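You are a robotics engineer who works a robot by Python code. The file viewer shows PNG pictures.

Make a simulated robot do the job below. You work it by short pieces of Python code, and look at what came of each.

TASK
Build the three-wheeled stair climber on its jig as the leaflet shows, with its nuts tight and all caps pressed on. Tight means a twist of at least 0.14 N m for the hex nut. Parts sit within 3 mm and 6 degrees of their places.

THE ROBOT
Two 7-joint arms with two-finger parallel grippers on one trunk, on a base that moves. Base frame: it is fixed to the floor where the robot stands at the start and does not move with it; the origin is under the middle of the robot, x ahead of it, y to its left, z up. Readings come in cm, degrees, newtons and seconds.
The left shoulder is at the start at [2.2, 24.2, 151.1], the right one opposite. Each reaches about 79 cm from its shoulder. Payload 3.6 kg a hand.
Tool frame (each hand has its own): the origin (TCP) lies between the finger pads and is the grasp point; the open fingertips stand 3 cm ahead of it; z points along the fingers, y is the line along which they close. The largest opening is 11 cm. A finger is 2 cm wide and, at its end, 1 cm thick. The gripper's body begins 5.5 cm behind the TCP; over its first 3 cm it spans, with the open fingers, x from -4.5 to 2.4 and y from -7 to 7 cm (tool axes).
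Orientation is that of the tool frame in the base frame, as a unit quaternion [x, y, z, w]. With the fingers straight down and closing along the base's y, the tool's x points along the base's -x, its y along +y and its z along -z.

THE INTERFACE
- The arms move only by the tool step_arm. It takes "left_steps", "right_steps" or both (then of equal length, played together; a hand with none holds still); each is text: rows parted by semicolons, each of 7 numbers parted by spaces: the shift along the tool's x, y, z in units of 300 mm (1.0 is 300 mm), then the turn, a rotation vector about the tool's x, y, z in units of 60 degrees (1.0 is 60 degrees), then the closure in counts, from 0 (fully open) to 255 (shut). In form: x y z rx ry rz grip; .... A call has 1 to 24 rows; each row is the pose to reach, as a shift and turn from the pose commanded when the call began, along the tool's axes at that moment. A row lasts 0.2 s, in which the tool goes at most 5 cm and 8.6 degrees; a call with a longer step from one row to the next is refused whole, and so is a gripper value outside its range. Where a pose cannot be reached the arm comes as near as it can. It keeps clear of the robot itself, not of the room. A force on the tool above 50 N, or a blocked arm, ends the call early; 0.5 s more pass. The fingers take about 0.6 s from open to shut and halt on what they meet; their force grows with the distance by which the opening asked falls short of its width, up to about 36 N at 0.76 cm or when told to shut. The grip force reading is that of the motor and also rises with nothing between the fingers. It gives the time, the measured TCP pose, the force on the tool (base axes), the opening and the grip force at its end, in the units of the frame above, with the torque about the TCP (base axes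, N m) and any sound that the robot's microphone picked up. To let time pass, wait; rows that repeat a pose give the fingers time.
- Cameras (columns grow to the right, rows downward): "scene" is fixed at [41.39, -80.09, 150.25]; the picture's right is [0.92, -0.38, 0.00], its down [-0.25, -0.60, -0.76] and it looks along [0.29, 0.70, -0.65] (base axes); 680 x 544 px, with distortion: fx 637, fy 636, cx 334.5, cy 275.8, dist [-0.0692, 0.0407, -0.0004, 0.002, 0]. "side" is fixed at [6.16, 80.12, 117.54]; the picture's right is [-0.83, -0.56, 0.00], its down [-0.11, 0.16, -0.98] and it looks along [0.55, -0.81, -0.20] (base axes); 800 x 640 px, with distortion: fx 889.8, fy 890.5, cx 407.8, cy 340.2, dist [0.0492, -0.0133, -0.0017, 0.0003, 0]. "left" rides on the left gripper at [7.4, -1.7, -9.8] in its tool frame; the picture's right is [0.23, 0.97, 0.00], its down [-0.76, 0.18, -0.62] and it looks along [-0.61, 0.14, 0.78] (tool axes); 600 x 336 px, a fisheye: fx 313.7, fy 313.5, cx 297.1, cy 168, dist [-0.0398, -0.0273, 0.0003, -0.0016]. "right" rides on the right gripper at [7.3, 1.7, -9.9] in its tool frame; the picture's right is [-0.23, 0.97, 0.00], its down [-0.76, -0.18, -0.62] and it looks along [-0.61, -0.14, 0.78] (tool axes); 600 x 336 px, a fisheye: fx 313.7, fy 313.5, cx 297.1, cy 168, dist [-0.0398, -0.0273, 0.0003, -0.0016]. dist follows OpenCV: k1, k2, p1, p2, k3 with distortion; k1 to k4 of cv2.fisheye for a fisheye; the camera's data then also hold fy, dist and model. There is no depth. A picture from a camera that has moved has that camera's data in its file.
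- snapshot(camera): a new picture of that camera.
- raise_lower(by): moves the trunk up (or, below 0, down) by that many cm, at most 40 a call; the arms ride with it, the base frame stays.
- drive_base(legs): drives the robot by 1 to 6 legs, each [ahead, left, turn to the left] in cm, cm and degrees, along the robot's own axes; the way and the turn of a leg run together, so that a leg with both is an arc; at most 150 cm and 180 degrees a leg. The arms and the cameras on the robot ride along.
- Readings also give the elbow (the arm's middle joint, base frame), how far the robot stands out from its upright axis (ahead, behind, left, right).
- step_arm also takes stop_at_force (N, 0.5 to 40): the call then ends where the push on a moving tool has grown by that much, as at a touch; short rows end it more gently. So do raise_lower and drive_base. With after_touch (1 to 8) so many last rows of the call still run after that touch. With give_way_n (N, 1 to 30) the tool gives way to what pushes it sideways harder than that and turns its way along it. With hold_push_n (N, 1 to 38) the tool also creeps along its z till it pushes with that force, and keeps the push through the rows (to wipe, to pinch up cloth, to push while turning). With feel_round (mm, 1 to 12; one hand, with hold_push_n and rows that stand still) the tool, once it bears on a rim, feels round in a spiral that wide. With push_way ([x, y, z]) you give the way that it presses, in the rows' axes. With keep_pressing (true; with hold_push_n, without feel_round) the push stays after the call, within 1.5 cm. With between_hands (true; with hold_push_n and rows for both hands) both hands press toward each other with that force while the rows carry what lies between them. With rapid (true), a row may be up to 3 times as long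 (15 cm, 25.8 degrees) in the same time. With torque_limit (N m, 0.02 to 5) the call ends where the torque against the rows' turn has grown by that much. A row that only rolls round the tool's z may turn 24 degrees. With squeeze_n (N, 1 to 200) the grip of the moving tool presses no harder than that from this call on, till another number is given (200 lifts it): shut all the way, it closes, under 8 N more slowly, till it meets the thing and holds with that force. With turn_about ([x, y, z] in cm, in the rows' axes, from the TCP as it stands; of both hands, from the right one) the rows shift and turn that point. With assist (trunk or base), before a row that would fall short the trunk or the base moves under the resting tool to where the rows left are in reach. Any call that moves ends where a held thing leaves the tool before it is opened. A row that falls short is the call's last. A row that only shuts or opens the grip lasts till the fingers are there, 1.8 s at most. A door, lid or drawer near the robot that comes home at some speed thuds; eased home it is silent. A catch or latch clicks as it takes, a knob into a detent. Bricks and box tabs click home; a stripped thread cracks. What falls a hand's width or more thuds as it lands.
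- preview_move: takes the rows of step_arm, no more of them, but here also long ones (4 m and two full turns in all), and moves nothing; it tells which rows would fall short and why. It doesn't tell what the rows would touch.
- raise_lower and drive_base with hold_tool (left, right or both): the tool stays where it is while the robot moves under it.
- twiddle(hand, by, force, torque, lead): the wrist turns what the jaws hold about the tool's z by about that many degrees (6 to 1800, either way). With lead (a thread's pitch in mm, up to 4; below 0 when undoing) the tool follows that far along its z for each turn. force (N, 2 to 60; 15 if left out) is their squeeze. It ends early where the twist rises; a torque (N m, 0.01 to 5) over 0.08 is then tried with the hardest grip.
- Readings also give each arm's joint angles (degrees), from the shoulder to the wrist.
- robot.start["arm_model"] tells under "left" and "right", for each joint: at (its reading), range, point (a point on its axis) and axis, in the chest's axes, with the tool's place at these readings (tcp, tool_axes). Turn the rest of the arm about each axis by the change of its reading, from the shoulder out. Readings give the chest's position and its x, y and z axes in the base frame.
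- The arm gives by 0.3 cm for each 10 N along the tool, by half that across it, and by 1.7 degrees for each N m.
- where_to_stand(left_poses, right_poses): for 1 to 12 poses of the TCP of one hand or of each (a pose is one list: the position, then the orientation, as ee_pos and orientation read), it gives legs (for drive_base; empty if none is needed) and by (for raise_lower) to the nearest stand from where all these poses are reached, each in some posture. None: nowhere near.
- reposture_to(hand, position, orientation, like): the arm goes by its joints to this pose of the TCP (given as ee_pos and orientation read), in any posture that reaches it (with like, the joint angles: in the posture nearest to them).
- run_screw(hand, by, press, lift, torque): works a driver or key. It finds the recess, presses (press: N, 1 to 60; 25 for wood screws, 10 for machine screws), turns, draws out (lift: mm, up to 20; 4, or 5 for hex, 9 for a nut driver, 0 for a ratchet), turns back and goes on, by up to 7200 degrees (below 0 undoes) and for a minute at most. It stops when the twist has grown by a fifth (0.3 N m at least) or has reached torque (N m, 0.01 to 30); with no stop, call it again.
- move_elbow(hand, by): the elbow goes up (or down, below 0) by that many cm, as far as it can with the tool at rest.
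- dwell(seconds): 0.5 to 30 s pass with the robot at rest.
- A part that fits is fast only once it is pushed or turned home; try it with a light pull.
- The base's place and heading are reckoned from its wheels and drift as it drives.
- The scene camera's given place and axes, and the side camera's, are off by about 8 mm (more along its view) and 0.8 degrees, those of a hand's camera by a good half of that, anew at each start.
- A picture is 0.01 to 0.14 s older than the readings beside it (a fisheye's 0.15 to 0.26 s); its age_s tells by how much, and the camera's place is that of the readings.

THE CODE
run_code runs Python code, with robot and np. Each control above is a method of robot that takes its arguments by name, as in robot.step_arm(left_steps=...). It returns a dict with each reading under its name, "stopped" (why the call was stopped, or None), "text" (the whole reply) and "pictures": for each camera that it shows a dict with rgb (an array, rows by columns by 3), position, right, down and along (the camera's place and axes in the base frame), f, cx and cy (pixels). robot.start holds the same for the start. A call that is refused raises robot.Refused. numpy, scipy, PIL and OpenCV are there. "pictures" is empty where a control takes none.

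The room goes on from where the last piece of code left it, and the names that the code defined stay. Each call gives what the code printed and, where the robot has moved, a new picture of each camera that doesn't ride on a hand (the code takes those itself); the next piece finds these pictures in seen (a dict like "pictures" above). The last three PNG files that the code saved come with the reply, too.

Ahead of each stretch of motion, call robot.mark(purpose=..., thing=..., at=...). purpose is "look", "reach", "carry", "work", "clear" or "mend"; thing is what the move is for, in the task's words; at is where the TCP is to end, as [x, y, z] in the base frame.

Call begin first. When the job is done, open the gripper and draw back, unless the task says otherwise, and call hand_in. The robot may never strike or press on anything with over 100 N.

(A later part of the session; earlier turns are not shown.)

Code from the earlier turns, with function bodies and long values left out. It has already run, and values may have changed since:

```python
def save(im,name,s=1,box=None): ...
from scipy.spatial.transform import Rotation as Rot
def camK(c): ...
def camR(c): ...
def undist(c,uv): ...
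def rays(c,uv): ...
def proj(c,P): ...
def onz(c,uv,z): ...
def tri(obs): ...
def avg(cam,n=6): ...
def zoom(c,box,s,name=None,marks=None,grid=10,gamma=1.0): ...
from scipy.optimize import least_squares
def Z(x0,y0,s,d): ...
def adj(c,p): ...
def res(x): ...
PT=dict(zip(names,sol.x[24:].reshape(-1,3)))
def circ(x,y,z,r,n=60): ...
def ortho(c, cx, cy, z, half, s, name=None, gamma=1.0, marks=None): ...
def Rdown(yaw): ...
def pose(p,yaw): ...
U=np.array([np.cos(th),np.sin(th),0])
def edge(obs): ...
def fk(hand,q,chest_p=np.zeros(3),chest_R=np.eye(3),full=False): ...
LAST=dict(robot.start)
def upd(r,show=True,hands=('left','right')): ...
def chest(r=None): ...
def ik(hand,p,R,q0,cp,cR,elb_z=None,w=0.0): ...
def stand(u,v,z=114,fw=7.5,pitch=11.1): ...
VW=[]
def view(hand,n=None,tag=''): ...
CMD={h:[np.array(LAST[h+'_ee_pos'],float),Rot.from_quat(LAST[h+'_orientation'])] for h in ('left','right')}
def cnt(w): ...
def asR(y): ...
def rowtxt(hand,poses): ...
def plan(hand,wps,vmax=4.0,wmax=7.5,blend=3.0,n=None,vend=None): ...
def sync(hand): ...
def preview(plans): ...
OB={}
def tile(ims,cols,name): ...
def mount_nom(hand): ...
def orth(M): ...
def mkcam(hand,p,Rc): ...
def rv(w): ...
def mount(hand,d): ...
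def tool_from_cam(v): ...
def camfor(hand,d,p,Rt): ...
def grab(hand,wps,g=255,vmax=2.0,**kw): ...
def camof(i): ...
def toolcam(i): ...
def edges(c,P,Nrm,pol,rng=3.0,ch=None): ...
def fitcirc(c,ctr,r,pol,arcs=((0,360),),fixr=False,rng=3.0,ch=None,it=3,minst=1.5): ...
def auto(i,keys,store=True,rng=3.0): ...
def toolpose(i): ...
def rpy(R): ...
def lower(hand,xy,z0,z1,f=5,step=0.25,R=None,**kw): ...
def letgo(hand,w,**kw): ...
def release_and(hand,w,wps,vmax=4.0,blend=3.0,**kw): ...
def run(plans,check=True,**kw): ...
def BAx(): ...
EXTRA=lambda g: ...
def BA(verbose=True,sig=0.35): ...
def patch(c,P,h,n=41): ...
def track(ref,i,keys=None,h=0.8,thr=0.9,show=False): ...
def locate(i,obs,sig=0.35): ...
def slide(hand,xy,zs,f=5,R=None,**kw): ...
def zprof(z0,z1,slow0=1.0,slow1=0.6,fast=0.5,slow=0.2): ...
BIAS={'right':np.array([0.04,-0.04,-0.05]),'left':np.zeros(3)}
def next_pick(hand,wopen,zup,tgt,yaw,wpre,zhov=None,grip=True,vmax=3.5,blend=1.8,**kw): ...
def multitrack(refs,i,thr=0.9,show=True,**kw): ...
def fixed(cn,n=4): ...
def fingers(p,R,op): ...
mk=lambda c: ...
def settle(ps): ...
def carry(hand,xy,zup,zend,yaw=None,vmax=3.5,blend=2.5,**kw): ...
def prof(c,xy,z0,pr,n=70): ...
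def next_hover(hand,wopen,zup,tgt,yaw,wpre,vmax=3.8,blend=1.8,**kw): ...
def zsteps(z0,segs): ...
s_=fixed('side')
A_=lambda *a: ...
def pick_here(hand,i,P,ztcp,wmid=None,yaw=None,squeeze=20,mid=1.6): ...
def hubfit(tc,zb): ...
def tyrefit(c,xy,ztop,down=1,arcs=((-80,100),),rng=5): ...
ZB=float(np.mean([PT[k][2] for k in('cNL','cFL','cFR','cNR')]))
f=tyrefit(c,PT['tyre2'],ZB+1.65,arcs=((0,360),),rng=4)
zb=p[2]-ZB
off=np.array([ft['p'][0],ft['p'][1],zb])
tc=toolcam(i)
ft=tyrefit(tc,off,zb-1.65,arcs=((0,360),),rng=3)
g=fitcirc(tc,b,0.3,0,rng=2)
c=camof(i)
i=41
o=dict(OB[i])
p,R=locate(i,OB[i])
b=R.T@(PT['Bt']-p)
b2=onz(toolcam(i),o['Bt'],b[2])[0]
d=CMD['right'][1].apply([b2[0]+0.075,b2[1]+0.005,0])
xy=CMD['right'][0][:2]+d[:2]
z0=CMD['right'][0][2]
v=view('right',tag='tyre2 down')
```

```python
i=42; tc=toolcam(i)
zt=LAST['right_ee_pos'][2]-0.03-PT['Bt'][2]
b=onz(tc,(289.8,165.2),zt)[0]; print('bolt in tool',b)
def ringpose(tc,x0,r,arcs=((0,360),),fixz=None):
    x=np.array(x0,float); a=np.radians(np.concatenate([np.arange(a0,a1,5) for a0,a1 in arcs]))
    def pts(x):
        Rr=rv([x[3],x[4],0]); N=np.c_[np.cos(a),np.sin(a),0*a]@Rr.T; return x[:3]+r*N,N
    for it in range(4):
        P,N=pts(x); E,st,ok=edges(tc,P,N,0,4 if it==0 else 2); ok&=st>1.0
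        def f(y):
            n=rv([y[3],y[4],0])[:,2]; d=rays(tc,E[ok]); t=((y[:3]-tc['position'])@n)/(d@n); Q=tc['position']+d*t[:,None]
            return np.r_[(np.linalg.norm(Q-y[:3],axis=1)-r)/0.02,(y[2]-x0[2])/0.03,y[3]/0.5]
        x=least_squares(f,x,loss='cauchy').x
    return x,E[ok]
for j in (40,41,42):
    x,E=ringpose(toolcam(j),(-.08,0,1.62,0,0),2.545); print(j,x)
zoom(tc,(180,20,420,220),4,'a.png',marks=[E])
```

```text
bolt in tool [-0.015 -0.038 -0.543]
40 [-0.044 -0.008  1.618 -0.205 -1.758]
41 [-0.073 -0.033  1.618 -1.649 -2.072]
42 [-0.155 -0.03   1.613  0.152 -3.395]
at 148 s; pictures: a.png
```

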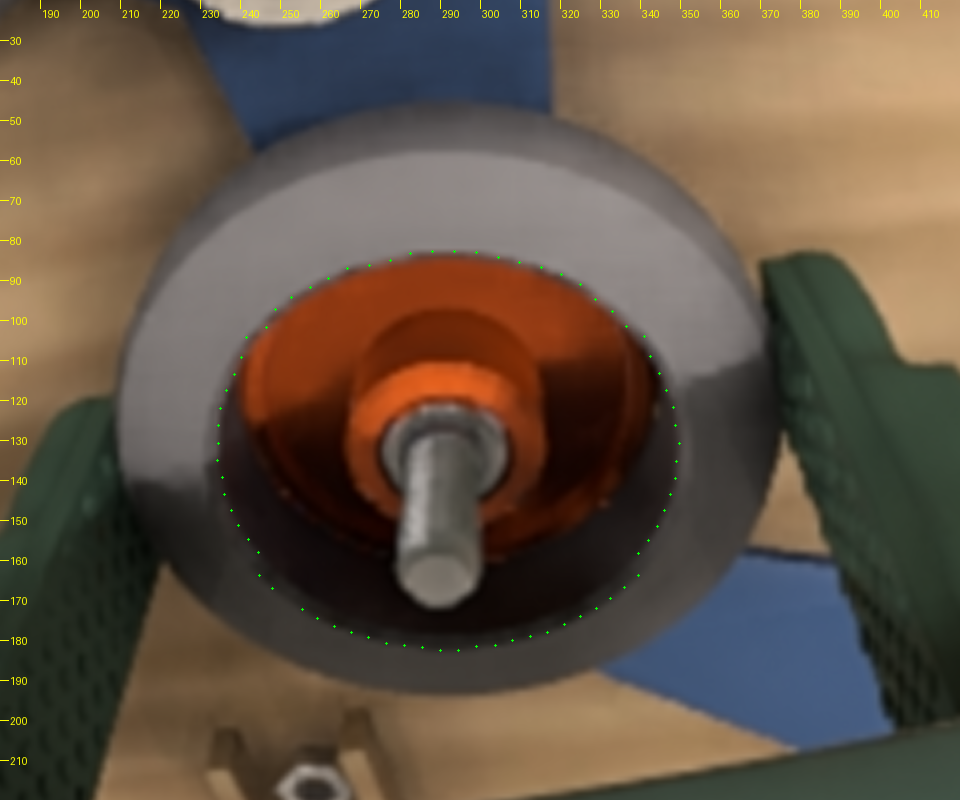

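```python
d=CMD['right'][1].apply([0.07,-0.035,0]); xy=CMD['right'][0][:2]+d[:2]; z0=CMD['right'][0][2]; print(z0)
r=slide('right',xy,zsteps(z0,[(87.7,.15),(87.2,.25),(86.55,.18)]),f=10)
v=view('right',tag='tyre2 down'); zoom(v,(180,20,420,220),4,'a.png')
print('seat z',LAST['right_ee_pos'][2]-zb)
```

```text
88.299
t 150.4 stopped: None
  right [69.4, -9.42, 86.81] rpy [ 0.03 -0.7  13.21] F [-0.7, 0.1, 4.6] T [0.04, -0.11, 0.03] open 7.51 gf 24.1 elb [65.68, -38.25, 102.31] q [77.6, 15.1, -75.5, 95.4, 110.2, -123.3, 118.1]
   ["right joints allow a turn about the tool's z of: [60.0, -300.0]"]
   meas-cmd [-0.183 -0.031  0.26 ]
view 43 right tyre2 down [61.98 -9.47 96.49] [69.4  -9.42 86.81]
seat z 83.55452078278435
at 150 s; pictures: scene, side, a.png
```

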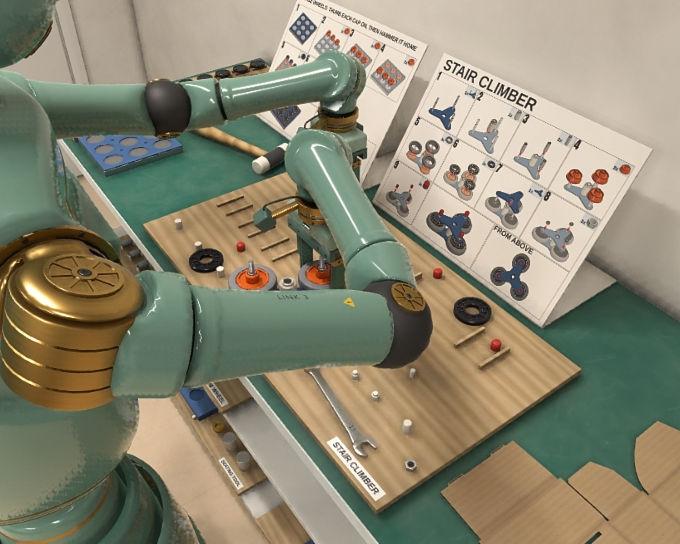

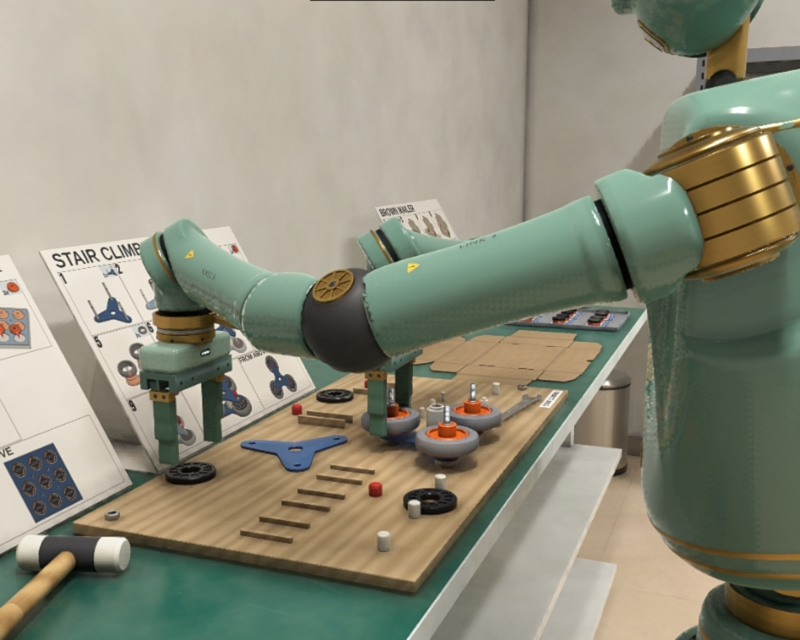

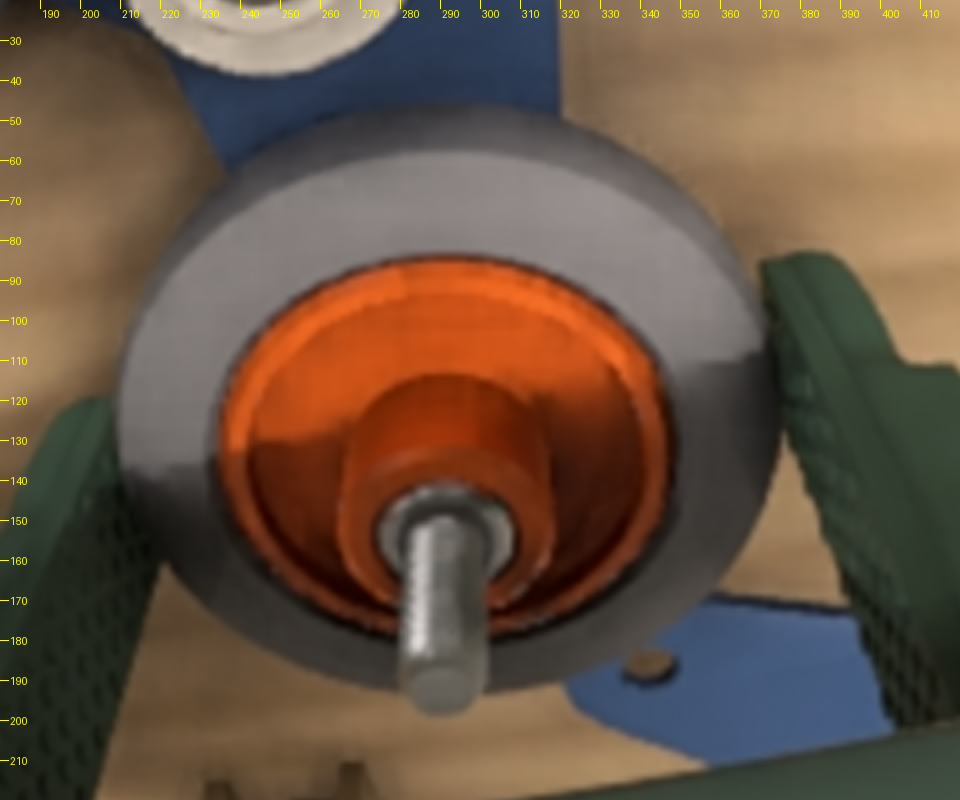

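```python
BIAS['right']=A_(0.0,-0.05,0.0); PT['disc3']=A_(89.13,-22.7,ZB+.7)
robot.mark(purpose='reach',thing='black disc (right)',at=[89.1,-22.7,84.4])
def settle(ps):
    a,b=ps[-2],ps[-1]
    mid=(b[0]+(a[0]-b[0])*0.2,b[1]*Rot.from_rotvec((b[1].inv()*a[1]).as_rotvec()*0.2),b[2])
    return (ps[:-1]+[mid,b,b])
r=next_hover('right',8.5,93.6,(*PT['disc3'][:2],86.8),13,7.3)
v=view('right',tag='above disc3'); i=len(VW)-1
p,R=locate(i,multitrack([39],i,thr=0.85))
def discfit(c,xy,zbot,rng=4):
    f=fitcirc(c,(xy[0],xy[1],zbot+0.6),2.85,1,rng=rng); return f
c=camof(i); f=discfit(c,PT['disc3'],ZB); print(f['p'],f['r'],f['res'])
zoom(v,(0,0,600,336),2.5,'a.png',grid=20,marks=[f['E']]+[proj(c,PT[k]) for k in('P1','P2','P3','Pc','nut2','cap2','cap3')])
zoom(v,(220,25,370,160),7,'b.png',gamma=0.5)
s_=fixed('side'); zoom(s_,(350,380,520,475),8,'c.png')
```

```text
t 154.4 stopped: None
  right [89.08, -22.69, 86.77] rpy [-0.21  0.14 13.08] F [-0.5, -0.6, 0.9] T [0.0, 0.04, -0.05] open 7.26 gf 0.0 elb [66.17, -40.51, 103.89] q [79.4, 19.5, -60.2, 57.1, 100.9, -119.1, 70.9]
   ["right joints allow a turn about the tool's z of: [100.0, -240.0]"]
   meas-cmd [-0.05 -0.04 -0.03]
view 44 right above disc3 [ 81.57 -22.5   96.56] [ 89.08 -22.69  86.77]

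Traceback (most recent call last):
  File "code70", line 10, in <module>
    p,R=locate(i,multitrack([39],i,thr=0.85))
        ~~~~~~^^^^^^^^^^^^^^^^^^^^^^^^^^^^^^^
  File "code33", line 29, in locate
    s=least_squares(f,np.zeros(6),loss='soft_l1'); STATE[('v',i)]=s.x; OB[i]=obs
  File "code33", line 28, in f
    def f(d): return np.r_[((proj(camfor(v['hand'],MD[v['hand']],p0+d[:3],rv(d[3:])@R0),P)-uv)/sig).ravel(),d/[.07,.07,.07,.1,.1,.1]]
                             ~~~~~~~~~~~~~~~~~~~~~~~~~~~~~~~~~~~~~~~~~~~~~~~~~~~~~~~~~~~~~^~~
ValueError: operands could not be broadcast together with shapes (0,2) (0,)
at 154 s; pictures: scene, side
```

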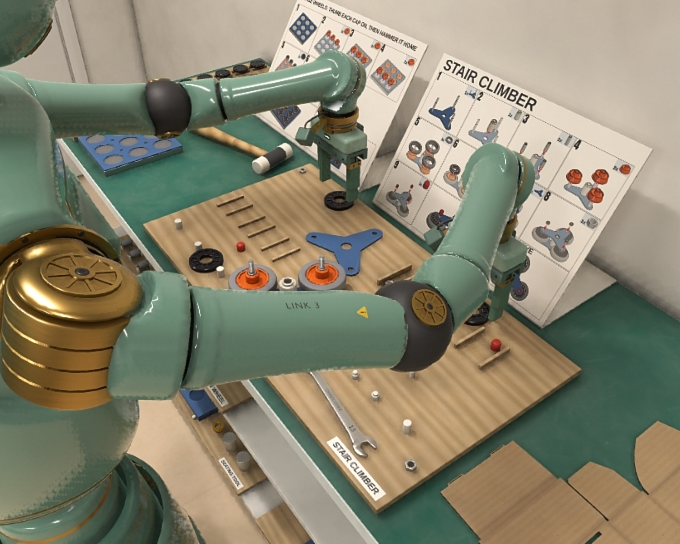

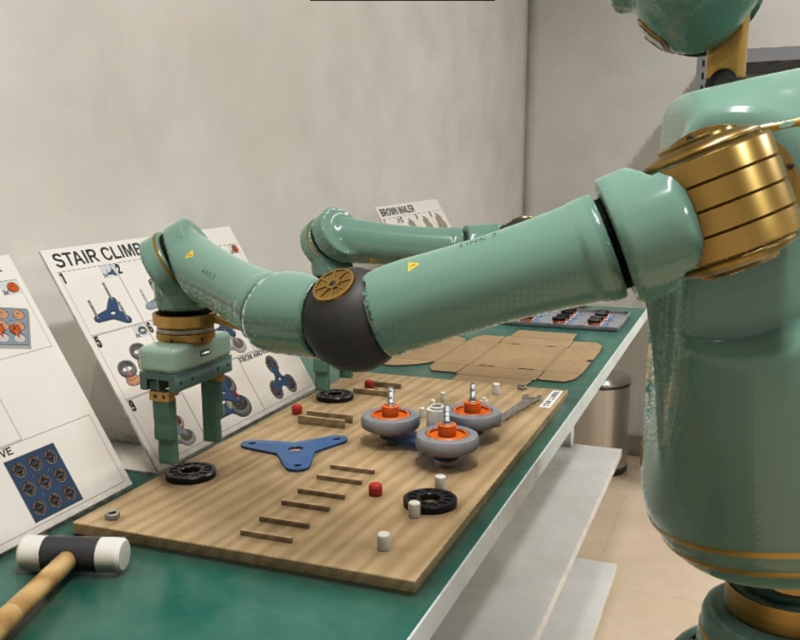

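```python
_loc=locate
def locate(i,obs,**k):
    if len(obs)==0:
        p,R=toolpose(i); print('view',i,'no landmarks; tool',p); return p,R
    return _loc(i,obs,**k)
i=44; v=VW[i]
def discfit(c,xy,zbot,rng=4,arcs=((0,360),)):
    return fitcirc(c,(xy[0],xy[1],zbot+0.5),2.85,1,rng=rng,arcs=arcs)
c=camof(i); f=discfit(c,PT['disc3'],ZB); print(f['p'],f['r'],f['res'],toolpose(i)[0])
zoom(v,(0,0,600,336),2.5,'a.png',grid=20,marks=[f['E']]+[proj(c,PT[k]) for k in('P1','P2','P3','Pc','nut2','cap2','cap3')])
zoom(v,(220,25,370,160),7,'b.png',gamma=0.5)
s_=fixed('side'); zoom(s_,(350,380,520,475),8,'c.png')
```

```text
[ 89.063 -22.599  81.818] 2.9060983963290368 0.4537317580679527 [ 89.07  -22.625  86.697]
at 154 s; pictures: a.png, b.png, c.png
```

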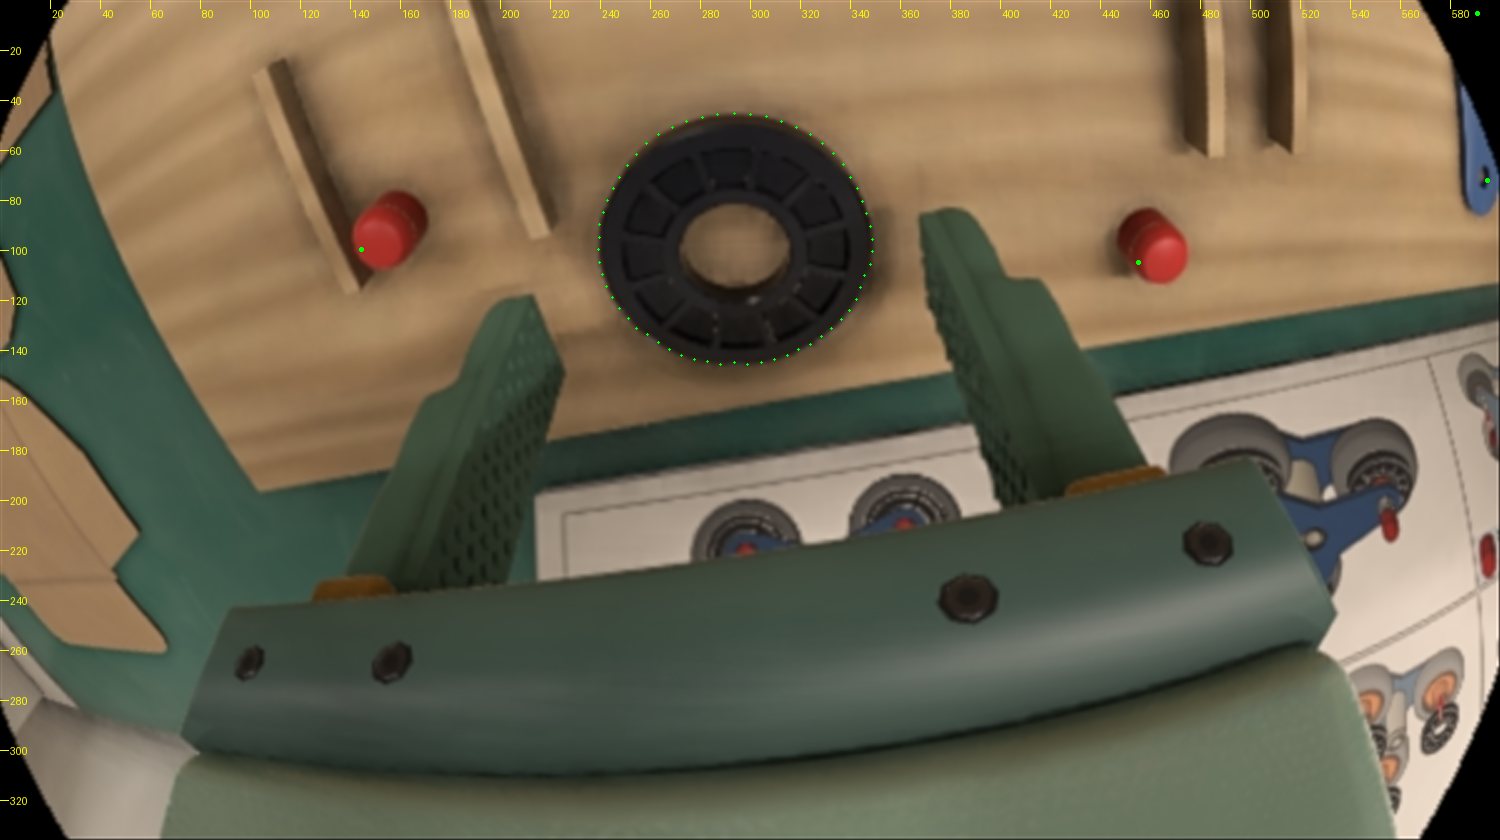

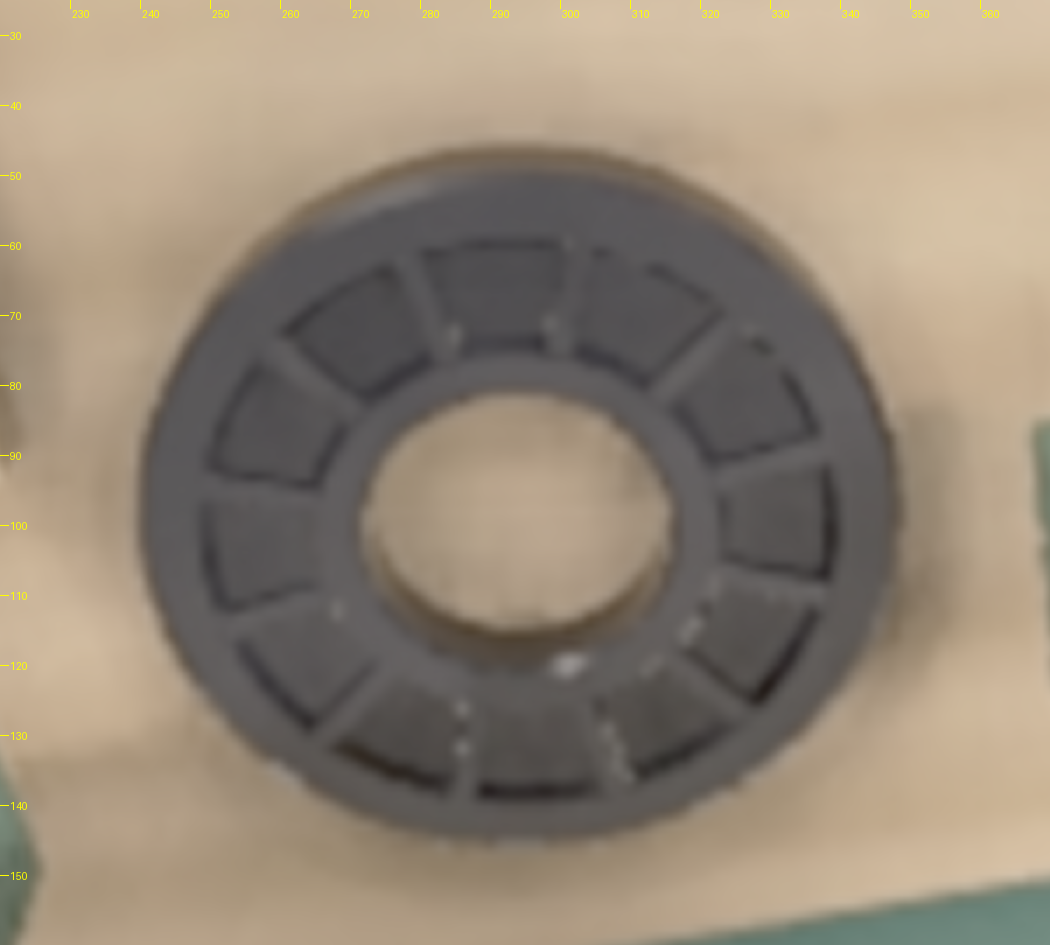

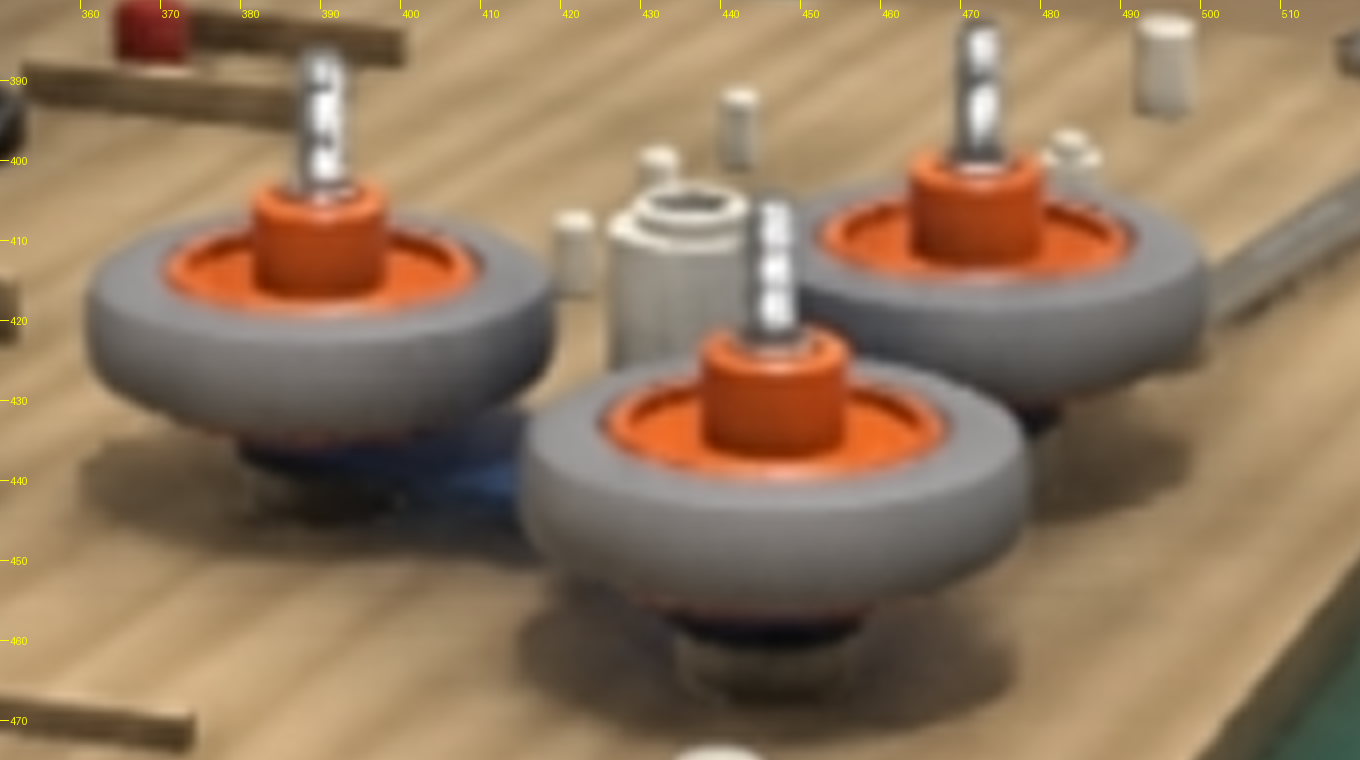

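```python
c=camof(44); p,R=toolpose(44)
for uv in [(533,238),(553,232)]: print('rail end in tool',R.T@(onz(c,A_(*uv)/2.5,ZB+.9)[0]-p))
for nm,uv in [('cap3',(379,243)),('cap2',(1165,257))]: PT[nm]=onz(c,A_(*uv)/2.5,ZB+1.27)[0]; print(nm,PT[nm])
def touch_down(hand,xy,zexp,w,f=3,yaw=None):
    p0,R0=CMD[hand]; R=R0 if yaw is None else asR(yaw)
    zs=zsteps(p0[2],[(zexp+0.35,.5),(zexp-0.35,.1)]); n=len(zs); k=max(1,min(3,n-7))
    ps=[(A_(*(p0[:2]+(np.asarray(xy)-p0[:2])*min(1,(j+1)/k)),z),R,cnt(w)) for j,z in enumerate(zs)]
    r=run({hand:ps},stop_at_force=f)
    if r['stopped']: CMD[hand][0][2]=LAST[hand+'_ee_pos'][2]-0.03*LAST[hand+'_force'][2]
    return r
xy=CMD['right'][0][:2]+(f['p']-p)[:2]+0.04*U[:2]
r=touch_down('right',xy,ZB+3.0,6.7)
v=view('right',tag='touch'); print('cam-derived z',tool_from_cam(v)[0][2],'expected',ZB+3)
```

```text
rail end in tool [ 1.495 -3.88   4.511]
rail end in tool [ 1.512 -3.415  4.508]
cap3 [ 88.209 -30.215  82.588]
cap2 [ 88.255 -13.111  82.588]
t 157.1 stopped: stopped in row 11 (right hand): the force on the tool changed by as much as was asked; the commanded pose now lies on the row's line, as far along as the tool got
  right [89.25, -22.73, 84.51] rpy [-0.11  0.01 13.1 ] F [-0.8, 0.6, -0.7] T [-0.02, 0.06, 0.0] open 6.67 gf 0.0 elb [66.13, -40.21, 102.83] q [77.5, 18.7, -60.0, 55.0, 97.4, -115.1, 67.4]
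   ["right joints allow a turn about the tool's z of: [100.0, -240.0]", "stopped in row 11 (right hand): the force on the tool changed by as much as was asked; the commanded pose now lies on the row's line, as far along as the tool got"]
   meas-cmd [ 0.087 -0.115  0.542]
view 45 right touch [ 81.68 -22.68  94.35] [ 89.25 -22.73  84.51]
cam-derived z 84.49562114328711 expected 84.3181752681396
at 157 s; pictures: scene, side
```

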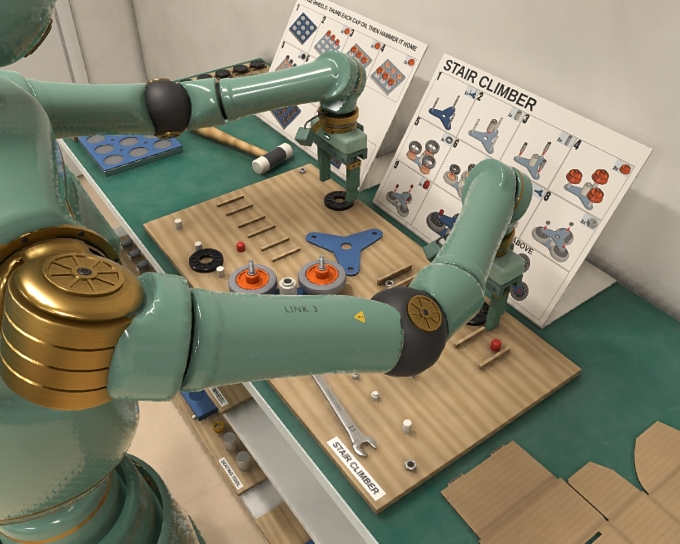

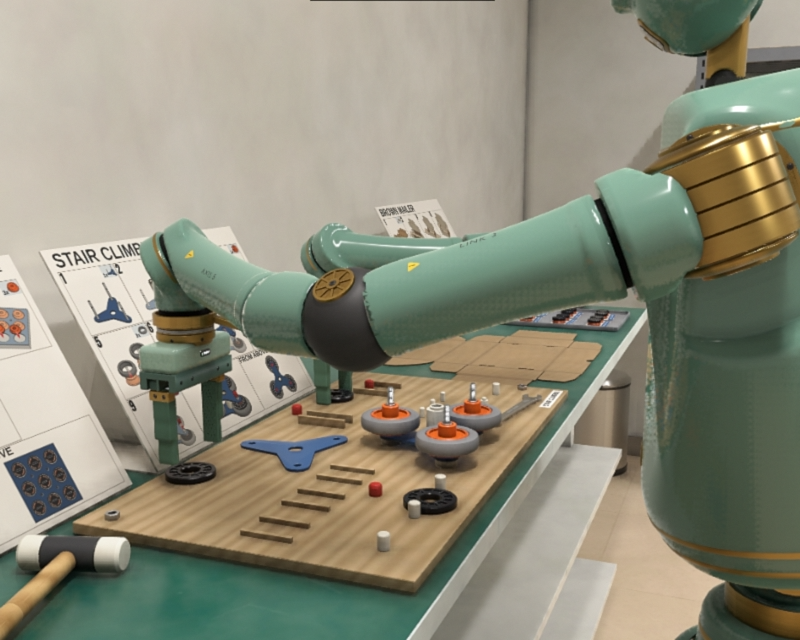

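```python
p0,R0=CMD['right']
r=run({'right':[(p0,R0,255)]},squeeze_n=30)
v=view('right',tag='disc3 gripped'); i=len(VW)-1
zb=3.08
def dischole(tc,zb,xy=(0,0)):
    f1=fitcirc(tc,(xy[0],xy[1],zb-0.6),1.1,-1,arcs=((-80,90),),rng=4,fixr=True)   # near rim, top edge
    f2=fitcirc(tc,(xy[0],xy[1],zb-0.05),2.85,1,arcs=((-50,50),),rng=4,fixr=True)
    f3=fitcirc(tc,(xy[0],xy[1],zb-0.55),2.85,1,arcs=((150,220),),rng=4,fixr=True)
    f4=fitcirc(tc,(xy[0],xy[1],zb-0.05),1.1,-1,arcs=((130,250),),rng=4,fixr=True)
    for n_,f_ in zip(('hole near','rim near','rim far','hole far'),(f1,f2,f3,f4)): print('  ',n_,None if f_ is None else (f_['p'],round(f_['res'],2)))
    fs=[f_ for f_ in(f1,f2,f3,f4) if f_]; return np.median([f_['p'][:2] for f_ in fs],0),np.vstack([f_['E'] for f_ in fs])
tc=toolcam(i); dc,E=dischole(tc,zb); print(dc); zoom(tc,(200,40,390,190),5,'a.png',marks=[E],gamma=0.6)
assert 5.3<LAST['right_opening']<6.0
off=np.array([dc[0],0,zb])
xy=(PT['Ct']-Rdown(13).apply(off)-BIAS['right'])[:2]
robot.mark(purpose='carry',thing='black disc (right)',at=[xy[0],xy[1],88.4])
r=carry('right',xy,93.8,87.3+zb)
v=view('right',tag='disc3 near C'); i=len(VW)-1
p,R=locate(i,multitrack([37,18,15],i,thr=0.88,show=False)); b=R.T@(PT['Ct']-p); print('Ct in tool',b,off)
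tc=toolcam(i)
c=camof(i); zoom(v,(0,0,600,336),2.5,'c.png',grid=20,marks=list(OB[i].values())+[(proj(c,circ(*PT['Ct'],0.3)),(255,0,0))])
zoom(v,(240,70,345,175),8,'b.png',marks=[(proj(c,circ(*PT['Ct'],0.3)),(255,0,0))],gamma=0.6)
```

```text
t 158.1 stopped: None
  right [89.2, -22.71, 84.51] rpy [ 0.01  0.11 13.1 ] F [-0.8, 0.3, -0.8] T [-0.01, 0.0, 0.02] open 5.64 gf 27.9 elb [66.13, -40.21, 102.83] q [77.5, 18.7, -60.0, 55.0, 97.6, -115.2, 67.5]
   ["right joints allow a turn about the tool's z of: [100.0, -240.0]"]
   meas-cmd [ 0.037 -0.095 -0.021]
view 46 right disc3 gripped [ 81.66 -22.67  94.36] [ 89.2  -22.71  84.51]
   hole near (array([ 0.055, -0.009,  2.48 ]), np.float64(0.23))
   rim near (array([0.102, 0.007, 3.03 ]), np.float64(0.1))
   rim far (array([-0.079, -0.035,  2.53 ]), np.float64(0.11))
   hole far (array([-0.011, -0.024,  3.03 ]), np.float64(0.23))
[ 0.022 -0.017]
t 161.4 stopped: None
  right [61.75, -16.76, 90.21] rpy [-0.1   0.13 13.1 ] F [0.1, 0.0, -0.3] T [0.03, -0.02, 0.0] open 5.64 gf 27.7 elb [66.45, -44.99, 105.34] q [82.9, 28.5, -80.3, 122.7, 119.8, -123.1, 134.5]
   ["right joints allow a turn about the tool's z of: [40.0, -330.0]"]
   meas-cmd [ 0.056 -0.006 -0.17 ]
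view 47 right disc3 near C [ 54.48 -16.59 100.04] [ 61.75 -16.76  90.21]
view 47 n 9 rms 0.65 tool [ 61.8  -16.79  90.3 ] [ 0.008  0.055 13.092] tool-cmd [ 0.106 -0.036 -0.08 ]
Ct in tool [0.127 0.01  1.528] [0.022 0.    3.08 ]
at 161 s; pictures: scene, side, a.png, c.png, b.png
```

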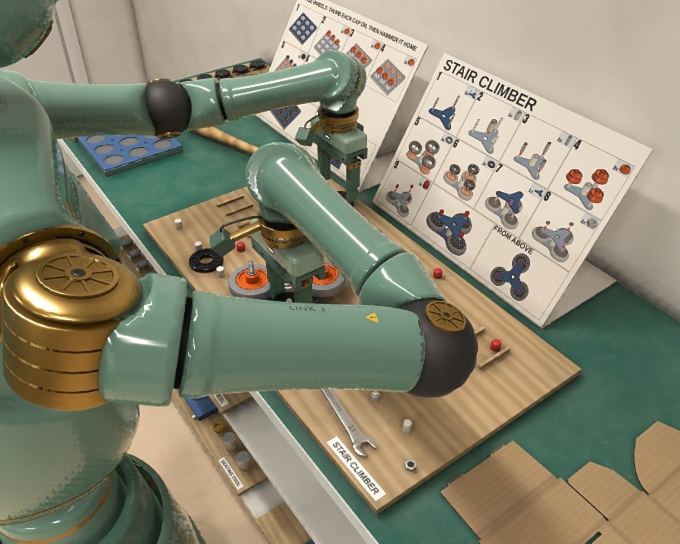

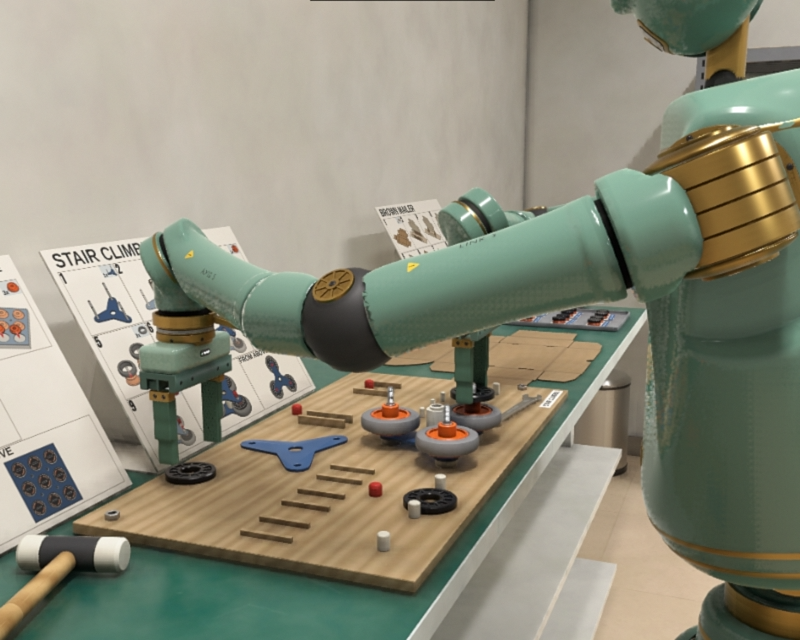

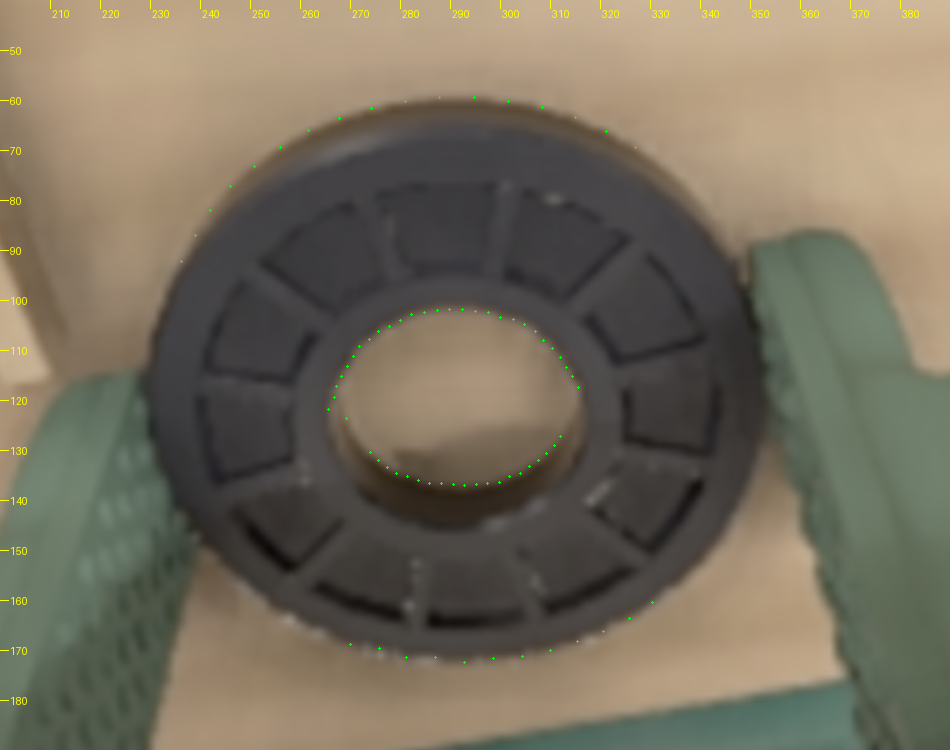

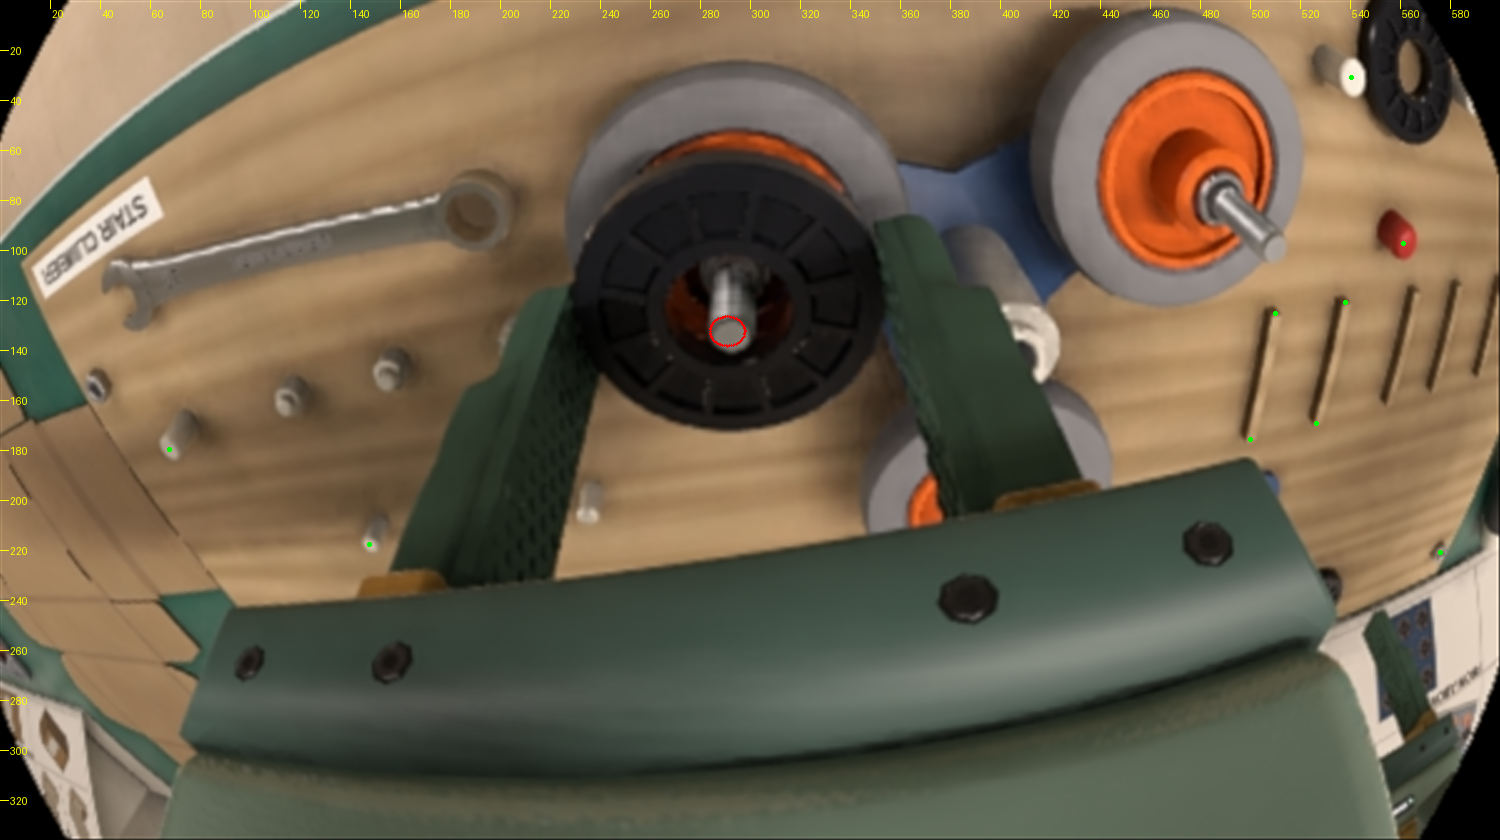

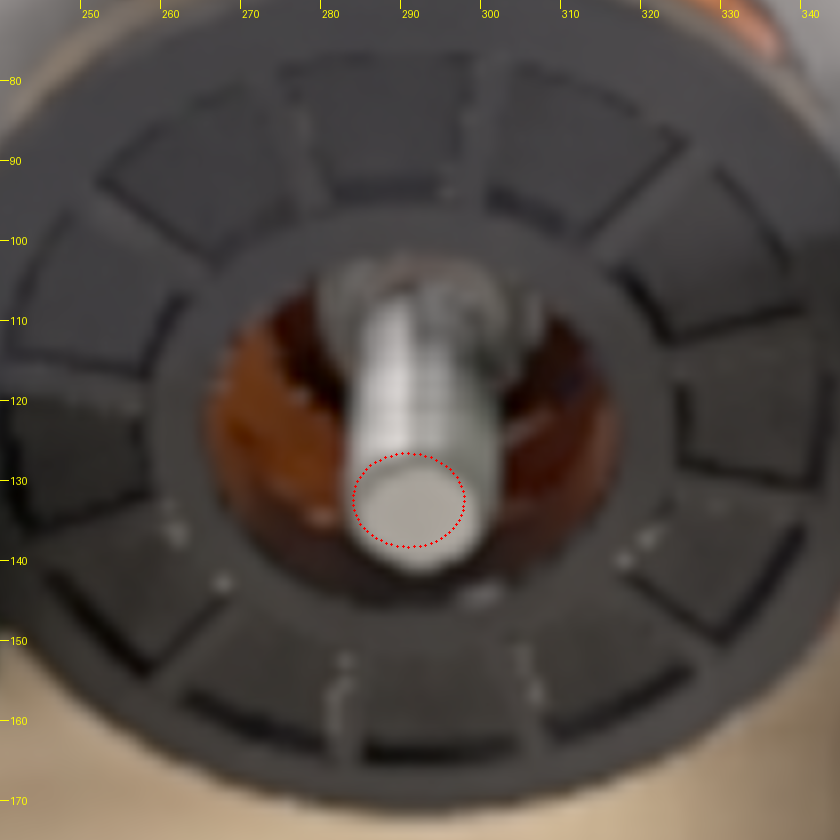

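```python
d=CMD['right'][1].apply([0.055,0.05,0]); xy=CMD['right'][0][:2]+d[:2]; z0=CMD['right'][0][2]
r=slide('right',xy,zsteps(z0,[(89.8,.25),(88.9,.18),(87.9,.15)]),f=8)
v=view('right',tag='disc3 down'); zoom(v,(190,20,400,210),5,'a.png',gamma=0.7)
print('seat z',LAST['right_ee_pos'][2]-zb)
```

```text
t 163.4 stopped: stopped in row 7 (right hand): the force on the tool changed by as much as was asked; the commanded pose now lies on the row's line, as far along as the tool got
  right [61.57, -16.88, 89.54] rpy [ 0.09 -0.24 13.21] F [0.4, -0.6, -0.4] T [0.03, 0.01, 0.02] open 5.64 gf 28.4 elb [66.24, -45.28, 104.89] q [82.0, 28.7, -80.9, 123.3, 117.9, -122.5, 134.4]
   ["right joints allow a turn about the tool's z of: [40.0, -330.0]", "stopped in row 7 (right hand): the force on the tool changed by as much as was asked; the commanded pose now lies on the row's line, as far along as the tool got"]
   meas-cmd [-0.059 -0.163  1.64 ]
view 48 right disc3 down [ 54.11 -16.72  99.25] [ 61.57 -16.88  89.54]
seat z 86.46000000000001
at 163 s; pictures: scene, side, a.png
```

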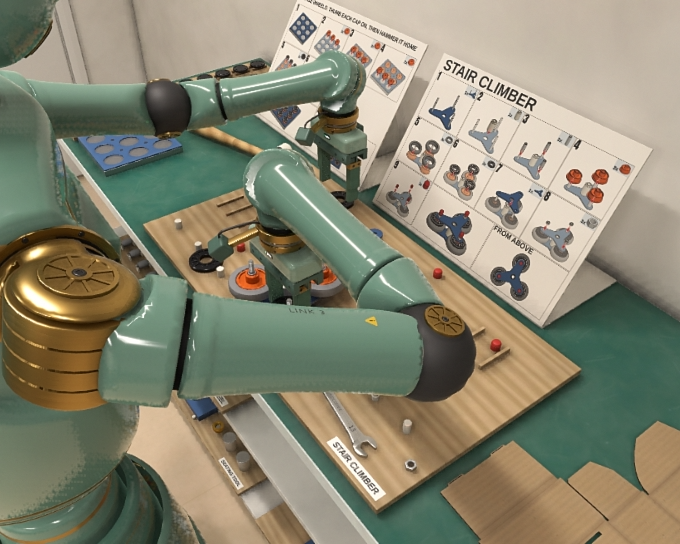

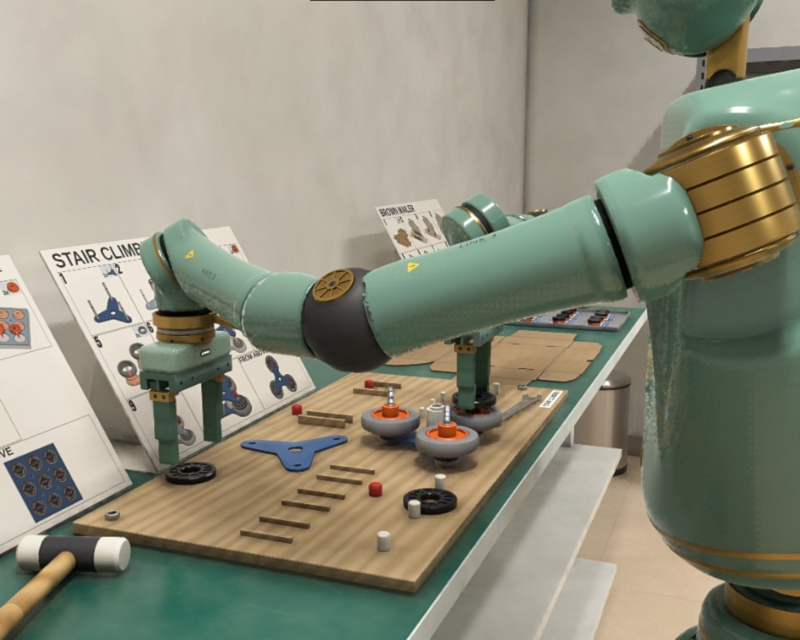

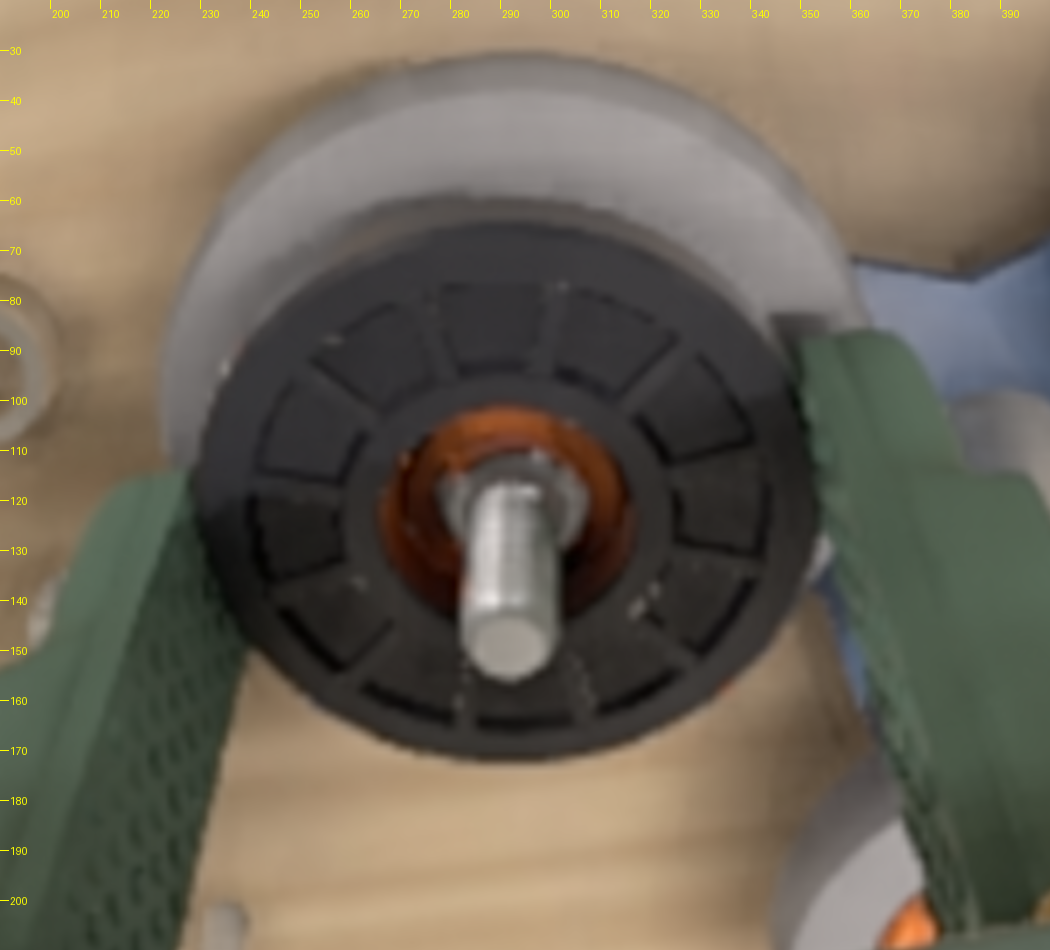

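```python
i=48; p,R=locate(i,track(47,i,thr=0.88,show=True)); b=R.T@(PT['Ct']-p); tc=toolcam(i)
print('Ct by map',b,'direct',onz(tc,(291.8,149.4),b[2]))
print('prev direct',onz(toolcam(47),(292.2,134.0),1.528))
dc,E=dischole(tc,zb)
g=fitcirc(tc,(0,0,b[2]+2.1),0.62,-1,rng=2); print('sleeve top',g['p'],g['r'])
zoom(tc,(250,85,335,165),10,'a.png',gamma=0.55,marks=[proj(tc,circ(b[0],b[1],b[2]+2.1,0.62)),(proj(tc,circ(b[0],b[1],b[2]+2.25,1.05)),(0,0,255)),(proj(tc,circ(0.02,-0.015,zb-0.6,1.1)),(255,0,0))])
```

```text
peg3(0.04,-0.04|1.00) r1a(-0.01,-0.05|1.00) cap1(0.02,-0.10|1.00) qs(0.10,0.06|0.98) q3(-0.05,0.09|0.97) nut1(-0.13,-0.06|0.93) r2a(-0.04,-0.09|1.00) r1b(-0.73,-0.20|0.69) r2b(-0.04,-0.04|0.98)
view 48 n 8 rms 0.66 tool [ 61.594 -16.759  89.469] [ 0.028 -0.258 13.113] tool-cmd [-0.036 -0.042 -0.083]
Ct by map [-0.062 -0.067  0.697] direct [[-0.172 -0.016  0.697]]
prev direct [[0.047 0.041 1.528]]
   hole near (array([ 0.063, -0.055,  2.48 ]), np.float64(0.25))
   rim near (array([0.105, 0.021, 3.03 ]), np.float64(0.27))
   rim far (array([-0.119, -0.069,  2.53 ]), np.float64(0.14))
   hole far (array([-0.259,  0.075,  3.03 ]), np.float64(0.81))
sleeve top [-0.063  0.044  2.797] 0.6480652578051216
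at 163 s; pictures: a.png
```

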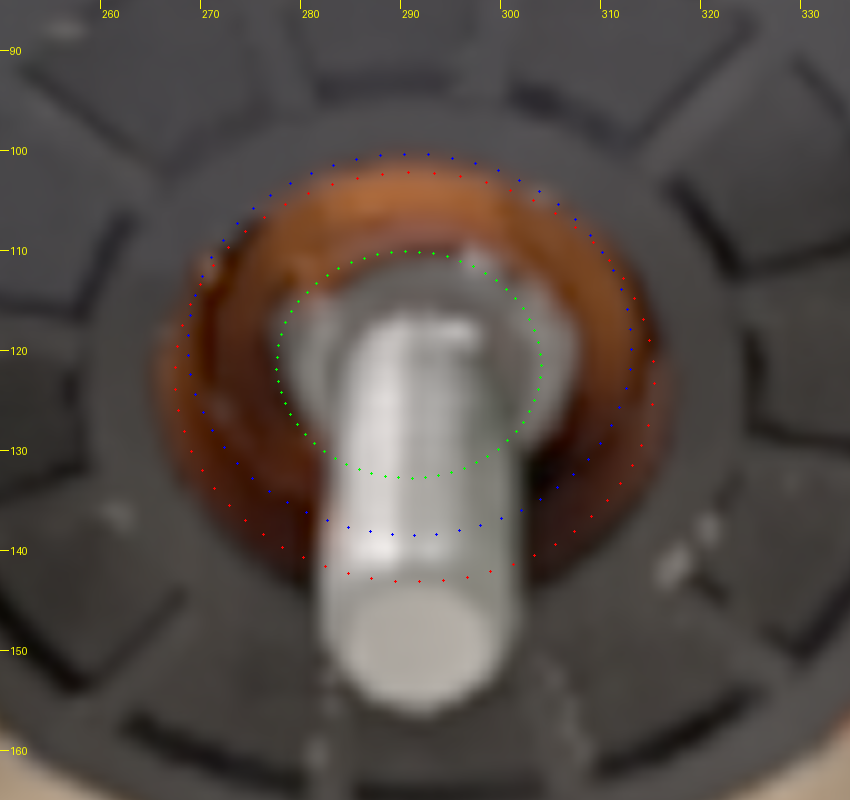

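```python
d=CMD['right'][1].apply([-0.11,0.035,0]); xy=CMD['right'][0][:2]+d[:2]; z0=CMD['right'][0][2]
r=slide('right',xy,[z0]+zsteps(z0,[(89.1,.12),(88.6,.18),(87.9,.15)]),f=10)
v=view('right',tag='disc3 down'); zoom(v,(190,20,400,210),5,'a.png',gamma=0.7)
print('seat z',LAST['right_ee_pos'][2]-zb)
```

```text
t 166.4 stopped: stopped in row 13 (right hand): the force on the tool changed by as much as was asked; the commanded pose now lies on the row's line, as far along as the tool got
  right [61.75, -16.79, 88.53] rpy [ 0.09 -0.24 13.08] F [-0.5, -0.2, 1.6] T [-0.03, 0.02, -0.01] open 5.64 gf 28.1 elb [66.02, -45.27, 104.16] q [80.5, 28.6, -81.3, 122.4, 115.7, -121.7, 133.0]
   ["right joints allow a turn about the tool's z of: [40.0, -330.0]", 'heard: snap', "stopped in row 13 (right hand): the force on the tool changed by as much as was asked; the commanded pose now lies on the row's line, as far along as the tool got"]
   meas-cmd [ 0.021 -0.131  0.63 ]
view 49 right disc3 down [ 54.31 -16.73  98.3 ] [ 61.75 -16.79  88.53]
seat z 85.45
at 166 s; pictures: scene, side, a.png
```

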